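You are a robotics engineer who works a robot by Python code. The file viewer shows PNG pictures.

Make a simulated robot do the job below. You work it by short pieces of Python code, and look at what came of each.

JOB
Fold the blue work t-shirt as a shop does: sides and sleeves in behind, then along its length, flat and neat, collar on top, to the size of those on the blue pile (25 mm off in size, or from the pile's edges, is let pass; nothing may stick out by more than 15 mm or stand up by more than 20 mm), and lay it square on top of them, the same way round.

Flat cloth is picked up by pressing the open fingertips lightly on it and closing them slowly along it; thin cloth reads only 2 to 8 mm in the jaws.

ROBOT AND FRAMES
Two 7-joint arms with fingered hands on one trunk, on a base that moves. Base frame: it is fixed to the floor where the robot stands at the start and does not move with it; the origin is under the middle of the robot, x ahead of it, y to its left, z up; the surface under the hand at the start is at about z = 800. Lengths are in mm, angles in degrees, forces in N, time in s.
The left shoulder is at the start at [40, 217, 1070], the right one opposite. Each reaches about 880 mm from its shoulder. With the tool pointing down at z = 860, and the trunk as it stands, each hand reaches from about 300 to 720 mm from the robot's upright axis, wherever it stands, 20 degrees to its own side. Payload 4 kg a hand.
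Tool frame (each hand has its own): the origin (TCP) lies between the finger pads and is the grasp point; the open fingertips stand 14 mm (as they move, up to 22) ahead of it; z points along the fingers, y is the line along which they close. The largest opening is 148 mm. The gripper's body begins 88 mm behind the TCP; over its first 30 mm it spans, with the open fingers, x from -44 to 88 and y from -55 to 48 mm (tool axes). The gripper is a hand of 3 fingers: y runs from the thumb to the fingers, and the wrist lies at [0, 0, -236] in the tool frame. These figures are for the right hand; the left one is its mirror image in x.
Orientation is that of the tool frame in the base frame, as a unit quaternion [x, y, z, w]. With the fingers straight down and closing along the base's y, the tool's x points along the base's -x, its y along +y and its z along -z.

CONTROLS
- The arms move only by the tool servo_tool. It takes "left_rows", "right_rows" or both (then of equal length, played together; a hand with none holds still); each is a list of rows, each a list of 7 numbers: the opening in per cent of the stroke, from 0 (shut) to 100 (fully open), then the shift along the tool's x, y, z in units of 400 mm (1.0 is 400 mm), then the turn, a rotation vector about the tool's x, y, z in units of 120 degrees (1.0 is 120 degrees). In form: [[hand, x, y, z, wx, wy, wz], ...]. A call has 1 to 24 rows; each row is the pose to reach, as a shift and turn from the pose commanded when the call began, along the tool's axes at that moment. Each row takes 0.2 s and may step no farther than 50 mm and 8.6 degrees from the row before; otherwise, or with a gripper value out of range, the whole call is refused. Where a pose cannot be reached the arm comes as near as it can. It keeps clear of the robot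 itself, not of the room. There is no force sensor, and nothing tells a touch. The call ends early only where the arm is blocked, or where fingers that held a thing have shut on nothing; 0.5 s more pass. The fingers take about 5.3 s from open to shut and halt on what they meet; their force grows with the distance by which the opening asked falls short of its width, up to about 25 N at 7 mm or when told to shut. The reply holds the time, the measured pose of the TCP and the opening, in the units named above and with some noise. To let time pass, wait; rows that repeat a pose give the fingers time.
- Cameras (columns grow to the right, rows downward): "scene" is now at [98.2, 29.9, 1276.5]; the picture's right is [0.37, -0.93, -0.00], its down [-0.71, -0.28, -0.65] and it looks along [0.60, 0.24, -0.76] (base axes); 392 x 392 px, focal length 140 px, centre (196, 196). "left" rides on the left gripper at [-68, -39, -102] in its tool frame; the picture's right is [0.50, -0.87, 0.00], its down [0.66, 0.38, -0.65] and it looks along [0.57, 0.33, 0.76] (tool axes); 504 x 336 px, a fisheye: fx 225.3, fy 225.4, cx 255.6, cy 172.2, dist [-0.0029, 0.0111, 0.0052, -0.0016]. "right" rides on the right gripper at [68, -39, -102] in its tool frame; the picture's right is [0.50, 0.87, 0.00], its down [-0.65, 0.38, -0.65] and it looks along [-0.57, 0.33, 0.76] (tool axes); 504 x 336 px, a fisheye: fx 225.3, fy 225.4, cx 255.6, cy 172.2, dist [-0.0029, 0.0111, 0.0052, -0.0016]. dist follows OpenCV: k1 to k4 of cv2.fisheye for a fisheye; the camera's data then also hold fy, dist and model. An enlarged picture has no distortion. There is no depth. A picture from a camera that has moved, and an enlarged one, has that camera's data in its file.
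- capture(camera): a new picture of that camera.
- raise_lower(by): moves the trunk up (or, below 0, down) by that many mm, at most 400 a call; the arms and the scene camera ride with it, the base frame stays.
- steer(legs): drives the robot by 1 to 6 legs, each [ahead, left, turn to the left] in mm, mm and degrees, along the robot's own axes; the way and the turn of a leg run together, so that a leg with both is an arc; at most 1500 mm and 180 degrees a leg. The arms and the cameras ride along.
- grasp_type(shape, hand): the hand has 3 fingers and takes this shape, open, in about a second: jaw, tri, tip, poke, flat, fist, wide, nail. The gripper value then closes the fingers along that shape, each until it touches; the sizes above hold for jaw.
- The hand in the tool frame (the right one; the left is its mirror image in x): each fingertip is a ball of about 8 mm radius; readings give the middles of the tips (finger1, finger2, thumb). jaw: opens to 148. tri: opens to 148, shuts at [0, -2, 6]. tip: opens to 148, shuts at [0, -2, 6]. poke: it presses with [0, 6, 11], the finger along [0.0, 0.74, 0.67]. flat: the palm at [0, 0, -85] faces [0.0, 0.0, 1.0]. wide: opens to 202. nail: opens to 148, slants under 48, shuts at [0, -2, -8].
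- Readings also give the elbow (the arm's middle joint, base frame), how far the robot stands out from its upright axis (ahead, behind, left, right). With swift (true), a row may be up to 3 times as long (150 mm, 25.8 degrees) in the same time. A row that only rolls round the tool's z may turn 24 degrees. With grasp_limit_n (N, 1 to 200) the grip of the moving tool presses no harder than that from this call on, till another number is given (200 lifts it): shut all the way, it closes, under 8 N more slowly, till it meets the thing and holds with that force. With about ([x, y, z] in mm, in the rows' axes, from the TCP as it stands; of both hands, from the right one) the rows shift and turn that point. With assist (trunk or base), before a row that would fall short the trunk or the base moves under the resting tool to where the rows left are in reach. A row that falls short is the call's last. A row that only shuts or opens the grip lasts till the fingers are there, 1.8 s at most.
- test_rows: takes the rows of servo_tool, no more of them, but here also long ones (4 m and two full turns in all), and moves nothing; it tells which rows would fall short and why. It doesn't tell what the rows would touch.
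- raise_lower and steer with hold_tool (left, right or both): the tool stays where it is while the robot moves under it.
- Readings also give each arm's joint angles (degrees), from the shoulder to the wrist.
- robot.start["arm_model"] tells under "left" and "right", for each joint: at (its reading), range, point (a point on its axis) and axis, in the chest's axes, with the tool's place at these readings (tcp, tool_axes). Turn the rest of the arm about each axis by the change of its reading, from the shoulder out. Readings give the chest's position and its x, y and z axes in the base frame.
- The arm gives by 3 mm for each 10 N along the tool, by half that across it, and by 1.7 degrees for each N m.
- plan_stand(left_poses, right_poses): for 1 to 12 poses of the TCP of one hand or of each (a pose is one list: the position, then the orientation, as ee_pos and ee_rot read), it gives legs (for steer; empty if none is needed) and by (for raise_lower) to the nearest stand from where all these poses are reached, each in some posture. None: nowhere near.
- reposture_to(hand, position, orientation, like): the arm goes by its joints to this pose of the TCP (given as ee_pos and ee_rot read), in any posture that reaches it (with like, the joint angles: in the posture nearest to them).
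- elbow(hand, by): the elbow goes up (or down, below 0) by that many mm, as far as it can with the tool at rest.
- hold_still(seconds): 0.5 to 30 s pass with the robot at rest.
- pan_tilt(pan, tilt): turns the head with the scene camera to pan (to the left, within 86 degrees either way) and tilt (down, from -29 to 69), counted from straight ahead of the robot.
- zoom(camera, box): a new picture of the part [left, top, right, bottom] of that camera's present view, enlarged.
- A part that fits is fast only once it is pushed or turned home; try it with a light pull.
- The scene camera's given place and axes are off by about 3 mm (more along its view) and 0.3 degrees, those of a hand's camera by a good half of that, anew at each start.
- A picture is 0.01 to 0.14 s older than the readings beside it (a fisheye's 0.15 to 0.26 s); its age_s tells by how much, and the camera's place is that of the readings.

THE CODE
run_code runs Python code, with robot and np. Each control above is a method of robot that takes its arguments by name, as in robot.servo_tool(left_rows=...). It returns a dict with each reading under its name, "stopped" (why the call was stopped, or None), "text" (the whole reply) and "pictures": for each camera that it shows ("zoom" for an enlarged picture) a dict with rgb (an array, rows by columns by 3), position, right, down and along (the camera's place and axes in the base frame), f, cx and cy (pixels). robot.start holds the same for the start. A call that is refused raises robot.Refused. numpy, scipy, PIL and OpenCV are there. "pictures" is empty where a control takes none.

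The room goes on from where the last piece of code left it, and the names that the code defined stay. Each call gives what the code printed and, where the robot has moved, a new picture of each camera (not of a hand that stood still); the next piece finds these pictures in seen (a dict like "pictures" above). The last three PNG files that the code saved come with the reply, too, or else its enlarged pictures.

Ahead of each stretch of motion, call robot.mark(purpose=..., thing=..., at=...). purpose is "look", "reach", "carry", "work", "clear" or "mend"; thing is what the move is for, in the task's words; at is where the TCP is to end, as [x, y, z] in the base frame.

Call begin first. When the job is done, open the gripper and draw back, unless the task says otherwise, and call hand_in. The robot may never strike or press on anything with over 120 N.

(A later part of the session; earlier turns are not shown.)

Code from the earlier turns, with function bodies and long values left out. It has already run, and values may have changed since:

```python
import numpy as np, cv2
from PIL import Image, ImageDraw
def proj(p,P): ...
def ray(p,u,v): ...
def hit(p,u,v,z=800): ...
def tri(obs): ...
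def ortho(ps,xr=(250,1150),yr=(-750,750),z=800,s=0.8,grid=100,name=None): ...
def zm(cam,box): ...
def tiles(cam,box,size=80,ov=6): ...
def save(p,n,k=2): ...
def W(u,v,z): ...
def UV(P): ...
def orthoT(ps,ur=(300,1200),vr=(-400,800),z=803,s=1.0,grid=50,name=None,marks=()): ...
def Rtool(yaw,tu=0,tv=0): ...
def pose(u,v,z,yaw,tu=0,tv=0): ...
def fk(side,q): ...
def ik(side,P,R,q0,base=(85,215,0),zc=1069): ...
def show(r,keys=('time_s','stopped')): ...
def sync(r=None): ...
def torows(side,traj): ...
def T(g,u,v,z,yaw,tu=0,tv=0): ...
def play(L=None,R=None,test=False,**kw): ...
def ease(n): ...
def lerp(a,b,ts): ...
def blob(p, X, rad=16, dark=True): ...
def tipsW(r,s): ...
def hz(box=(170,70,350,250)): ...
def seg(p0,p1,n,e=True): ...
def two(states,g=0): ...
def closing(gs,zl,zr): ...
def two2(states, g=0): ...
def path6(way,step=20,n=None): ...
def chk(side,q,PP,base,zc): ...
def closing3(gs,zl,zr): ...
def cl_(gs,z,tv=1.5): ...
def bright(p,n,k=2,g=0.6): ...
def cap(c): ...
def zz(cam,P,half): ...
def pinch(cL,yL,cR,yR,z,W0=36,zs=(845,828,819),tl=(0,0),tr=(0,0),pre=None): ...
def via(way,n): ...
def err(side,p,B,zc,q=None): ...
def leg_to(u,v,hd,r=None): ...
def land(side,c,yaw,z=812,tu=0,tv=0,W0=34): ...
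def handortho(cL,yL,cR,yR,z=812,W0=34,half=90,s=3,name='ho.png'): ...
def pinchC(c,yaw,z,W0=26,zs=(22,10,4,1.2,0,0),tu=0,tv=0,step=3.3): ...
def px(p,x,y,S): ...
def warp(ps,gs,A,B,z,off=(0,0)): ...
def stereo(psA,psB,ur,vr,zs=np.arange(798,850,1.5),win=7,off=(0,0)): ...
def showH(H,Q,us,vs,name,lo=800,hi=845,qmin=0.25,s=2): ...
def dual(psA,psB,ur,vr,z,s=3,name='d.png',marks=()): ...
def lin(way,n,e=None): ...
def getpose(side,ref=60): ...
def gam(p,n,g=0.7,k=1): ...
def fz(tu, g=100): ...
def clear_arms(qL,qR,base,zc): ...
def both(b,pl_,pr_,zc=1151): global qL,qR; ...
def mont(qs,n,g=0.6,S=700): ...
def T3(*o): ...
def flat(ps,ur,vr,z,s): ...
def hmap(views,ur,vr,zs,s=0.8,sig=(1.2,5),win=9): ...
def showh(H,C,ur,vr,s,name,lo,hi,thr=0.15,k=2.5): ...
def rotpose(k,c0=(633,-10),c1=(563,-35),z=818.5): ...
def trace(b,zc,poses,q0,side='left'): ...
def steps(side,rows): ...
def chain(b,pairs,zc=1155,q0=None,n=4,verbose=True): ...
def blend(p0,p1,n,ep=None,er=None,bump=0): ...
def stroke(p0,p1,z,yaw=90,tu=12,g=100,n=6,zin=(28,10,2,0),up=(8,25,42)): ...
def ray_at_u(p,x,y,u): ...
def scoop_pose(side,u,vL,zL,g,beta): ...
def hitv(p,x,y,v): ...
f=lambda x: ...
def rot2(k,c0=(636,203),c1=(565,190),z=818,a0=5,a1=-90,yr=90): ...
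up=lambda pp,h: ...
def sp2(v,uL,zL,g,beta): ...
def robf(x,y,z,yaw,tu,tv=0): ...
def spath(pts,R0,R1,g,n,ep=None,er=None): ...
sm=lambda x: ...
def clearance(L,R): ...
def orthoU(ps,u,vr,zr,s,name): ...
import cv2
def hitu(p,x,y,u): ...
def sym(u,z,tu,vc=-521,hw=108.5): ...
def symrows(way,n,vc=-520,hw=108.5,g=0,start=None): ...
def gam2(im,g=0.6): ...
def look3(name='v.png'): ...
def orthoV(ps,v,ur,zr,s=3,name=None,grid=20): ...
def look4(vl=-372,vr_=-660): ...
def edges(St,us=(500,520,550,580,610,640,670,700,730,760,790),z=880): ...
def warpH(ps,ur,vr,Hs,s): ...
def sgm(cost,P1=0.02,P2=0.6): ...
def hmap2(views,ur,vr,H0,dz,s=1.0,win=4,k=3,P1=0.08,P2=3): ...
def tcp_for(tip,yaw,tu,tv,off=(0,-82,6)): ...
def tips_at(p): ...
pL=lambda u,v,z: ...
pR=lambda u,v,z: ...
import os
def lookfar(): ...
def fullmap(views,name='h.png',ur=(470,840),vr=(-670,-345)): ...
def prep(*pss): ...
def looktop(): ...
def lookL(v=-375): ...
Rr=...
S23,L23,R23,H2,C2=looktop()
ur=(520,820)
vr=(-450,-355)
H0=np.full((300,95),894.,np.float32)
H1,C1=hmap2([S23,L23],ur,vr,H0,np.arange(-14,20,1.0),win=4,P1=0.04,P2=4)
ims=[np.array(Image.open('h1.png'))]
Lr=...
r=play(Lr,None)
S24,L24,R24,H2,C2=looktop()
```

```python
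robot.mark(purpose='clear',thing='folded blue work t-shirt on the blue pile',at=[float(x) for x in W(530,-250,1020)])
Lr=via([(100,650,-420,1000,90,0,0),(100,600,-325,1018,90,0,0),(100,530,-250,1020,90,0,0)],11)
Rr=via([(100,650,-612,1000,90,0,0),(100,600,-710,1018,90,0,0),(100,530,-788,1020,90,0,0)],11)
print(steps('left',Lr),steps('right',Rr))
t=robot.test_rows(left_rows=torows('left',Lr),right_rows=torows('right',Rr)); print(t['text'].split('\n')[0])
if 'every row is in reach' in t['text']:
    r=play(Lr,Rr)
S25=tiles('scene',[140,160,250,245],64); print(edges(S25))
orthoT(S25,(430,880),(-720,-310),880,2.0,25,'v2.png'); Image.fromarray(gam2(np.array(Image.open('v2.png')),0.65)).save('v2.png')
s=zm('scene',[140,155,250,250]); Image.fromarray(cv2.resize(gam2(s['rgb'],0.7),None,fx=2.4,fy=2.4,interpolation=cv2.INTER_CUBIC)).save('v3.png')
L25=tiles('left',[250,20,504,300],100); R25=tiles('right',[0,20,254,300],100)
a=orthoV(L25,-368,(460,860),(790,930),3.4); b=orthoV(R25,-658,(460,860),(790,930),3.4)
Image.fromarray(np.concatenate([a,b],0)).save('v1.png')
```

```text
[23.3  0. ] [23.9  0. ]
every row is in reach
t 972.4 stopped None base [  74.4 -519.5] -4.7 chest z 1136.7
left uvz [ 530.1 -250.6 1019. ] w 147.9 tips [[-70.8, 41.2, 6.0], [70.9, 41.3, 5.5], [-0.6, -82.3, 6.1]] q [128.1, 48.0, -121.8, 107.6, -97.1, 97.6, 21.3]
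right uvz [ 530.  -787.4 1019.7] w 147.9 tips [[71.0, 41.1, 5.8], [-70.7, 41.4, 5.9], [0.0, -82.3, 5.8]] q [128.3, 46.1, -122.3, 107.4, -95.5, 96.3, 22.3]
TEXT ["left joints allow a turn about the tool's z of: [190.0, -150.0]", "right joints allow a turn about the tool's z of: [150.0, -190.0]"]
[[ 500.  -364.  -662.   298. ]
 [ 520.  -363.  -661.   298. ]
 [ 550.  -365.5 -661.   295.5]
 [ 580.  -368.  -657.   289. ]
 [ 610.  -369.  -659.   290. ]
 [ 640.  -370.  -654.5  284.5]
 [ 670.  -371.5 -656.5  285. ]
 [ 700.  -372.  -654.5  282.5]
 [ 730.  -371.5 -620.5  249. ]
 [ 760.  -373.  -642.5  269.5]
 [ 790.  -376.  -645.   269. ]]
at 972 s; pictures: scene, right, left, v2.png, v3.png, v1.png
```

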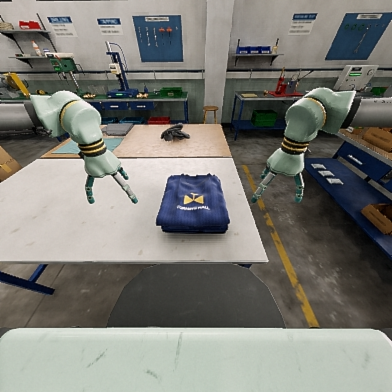

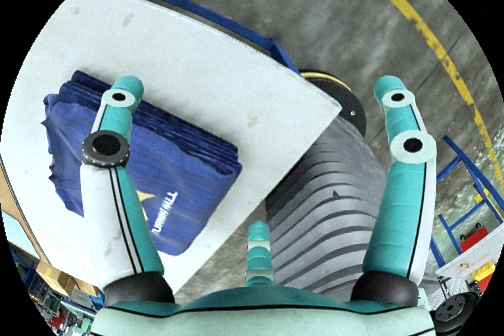

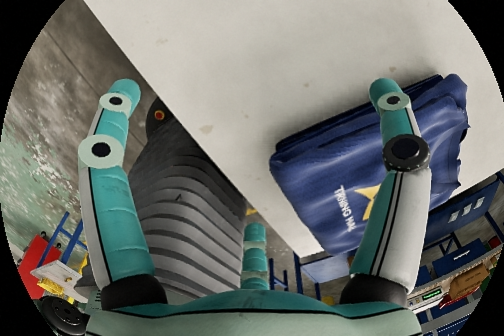

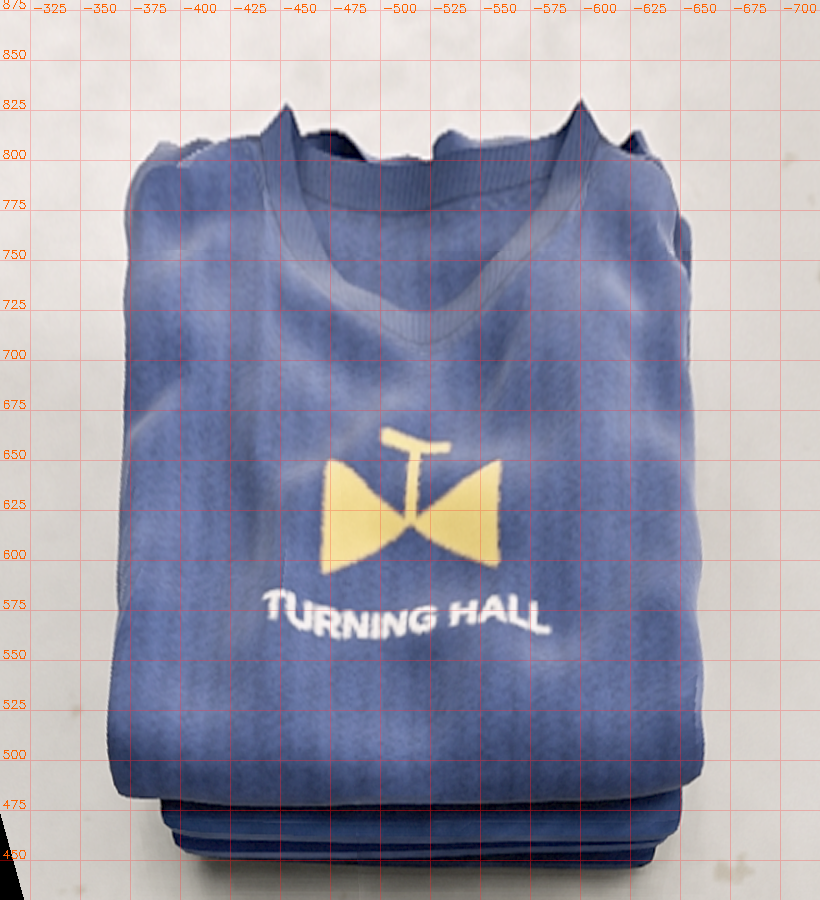

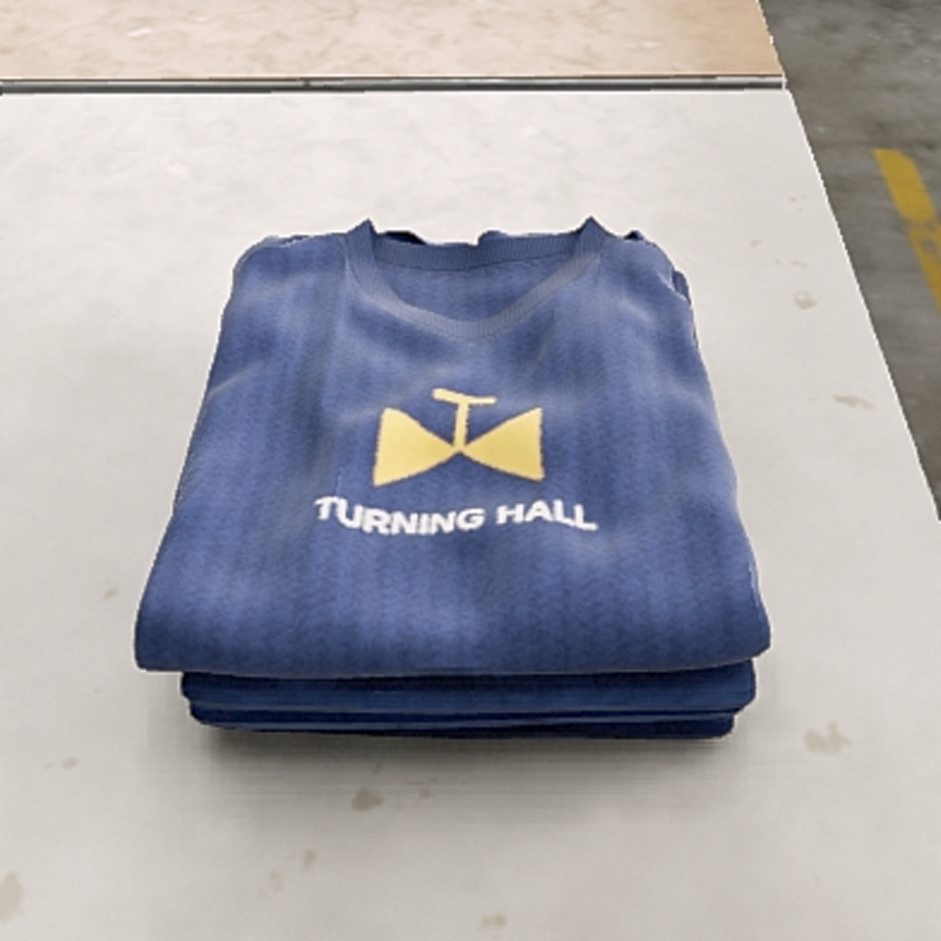

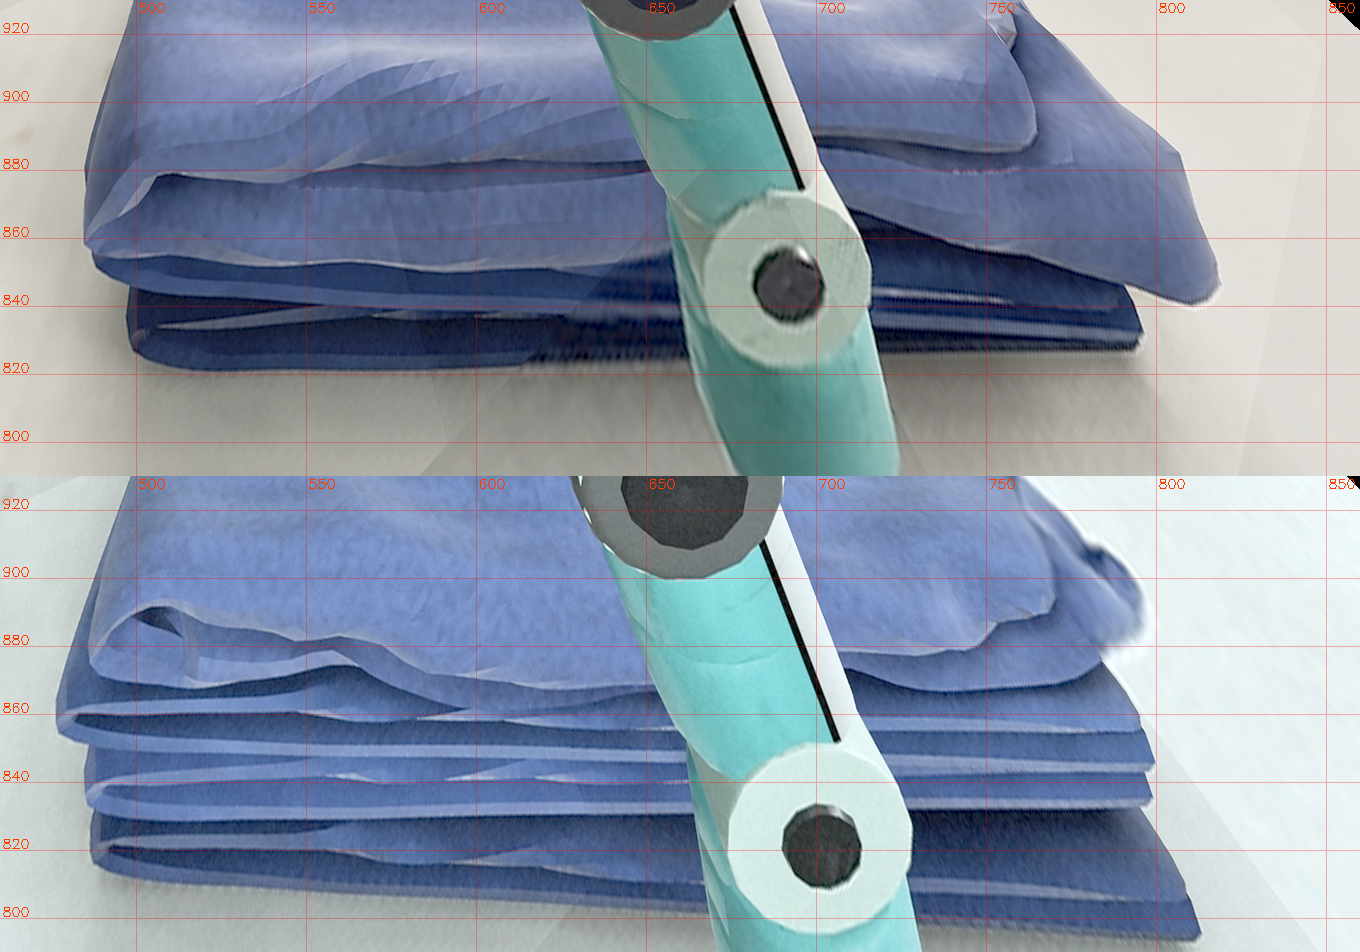

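Request:
hand_in()

```text
Handed in.
```

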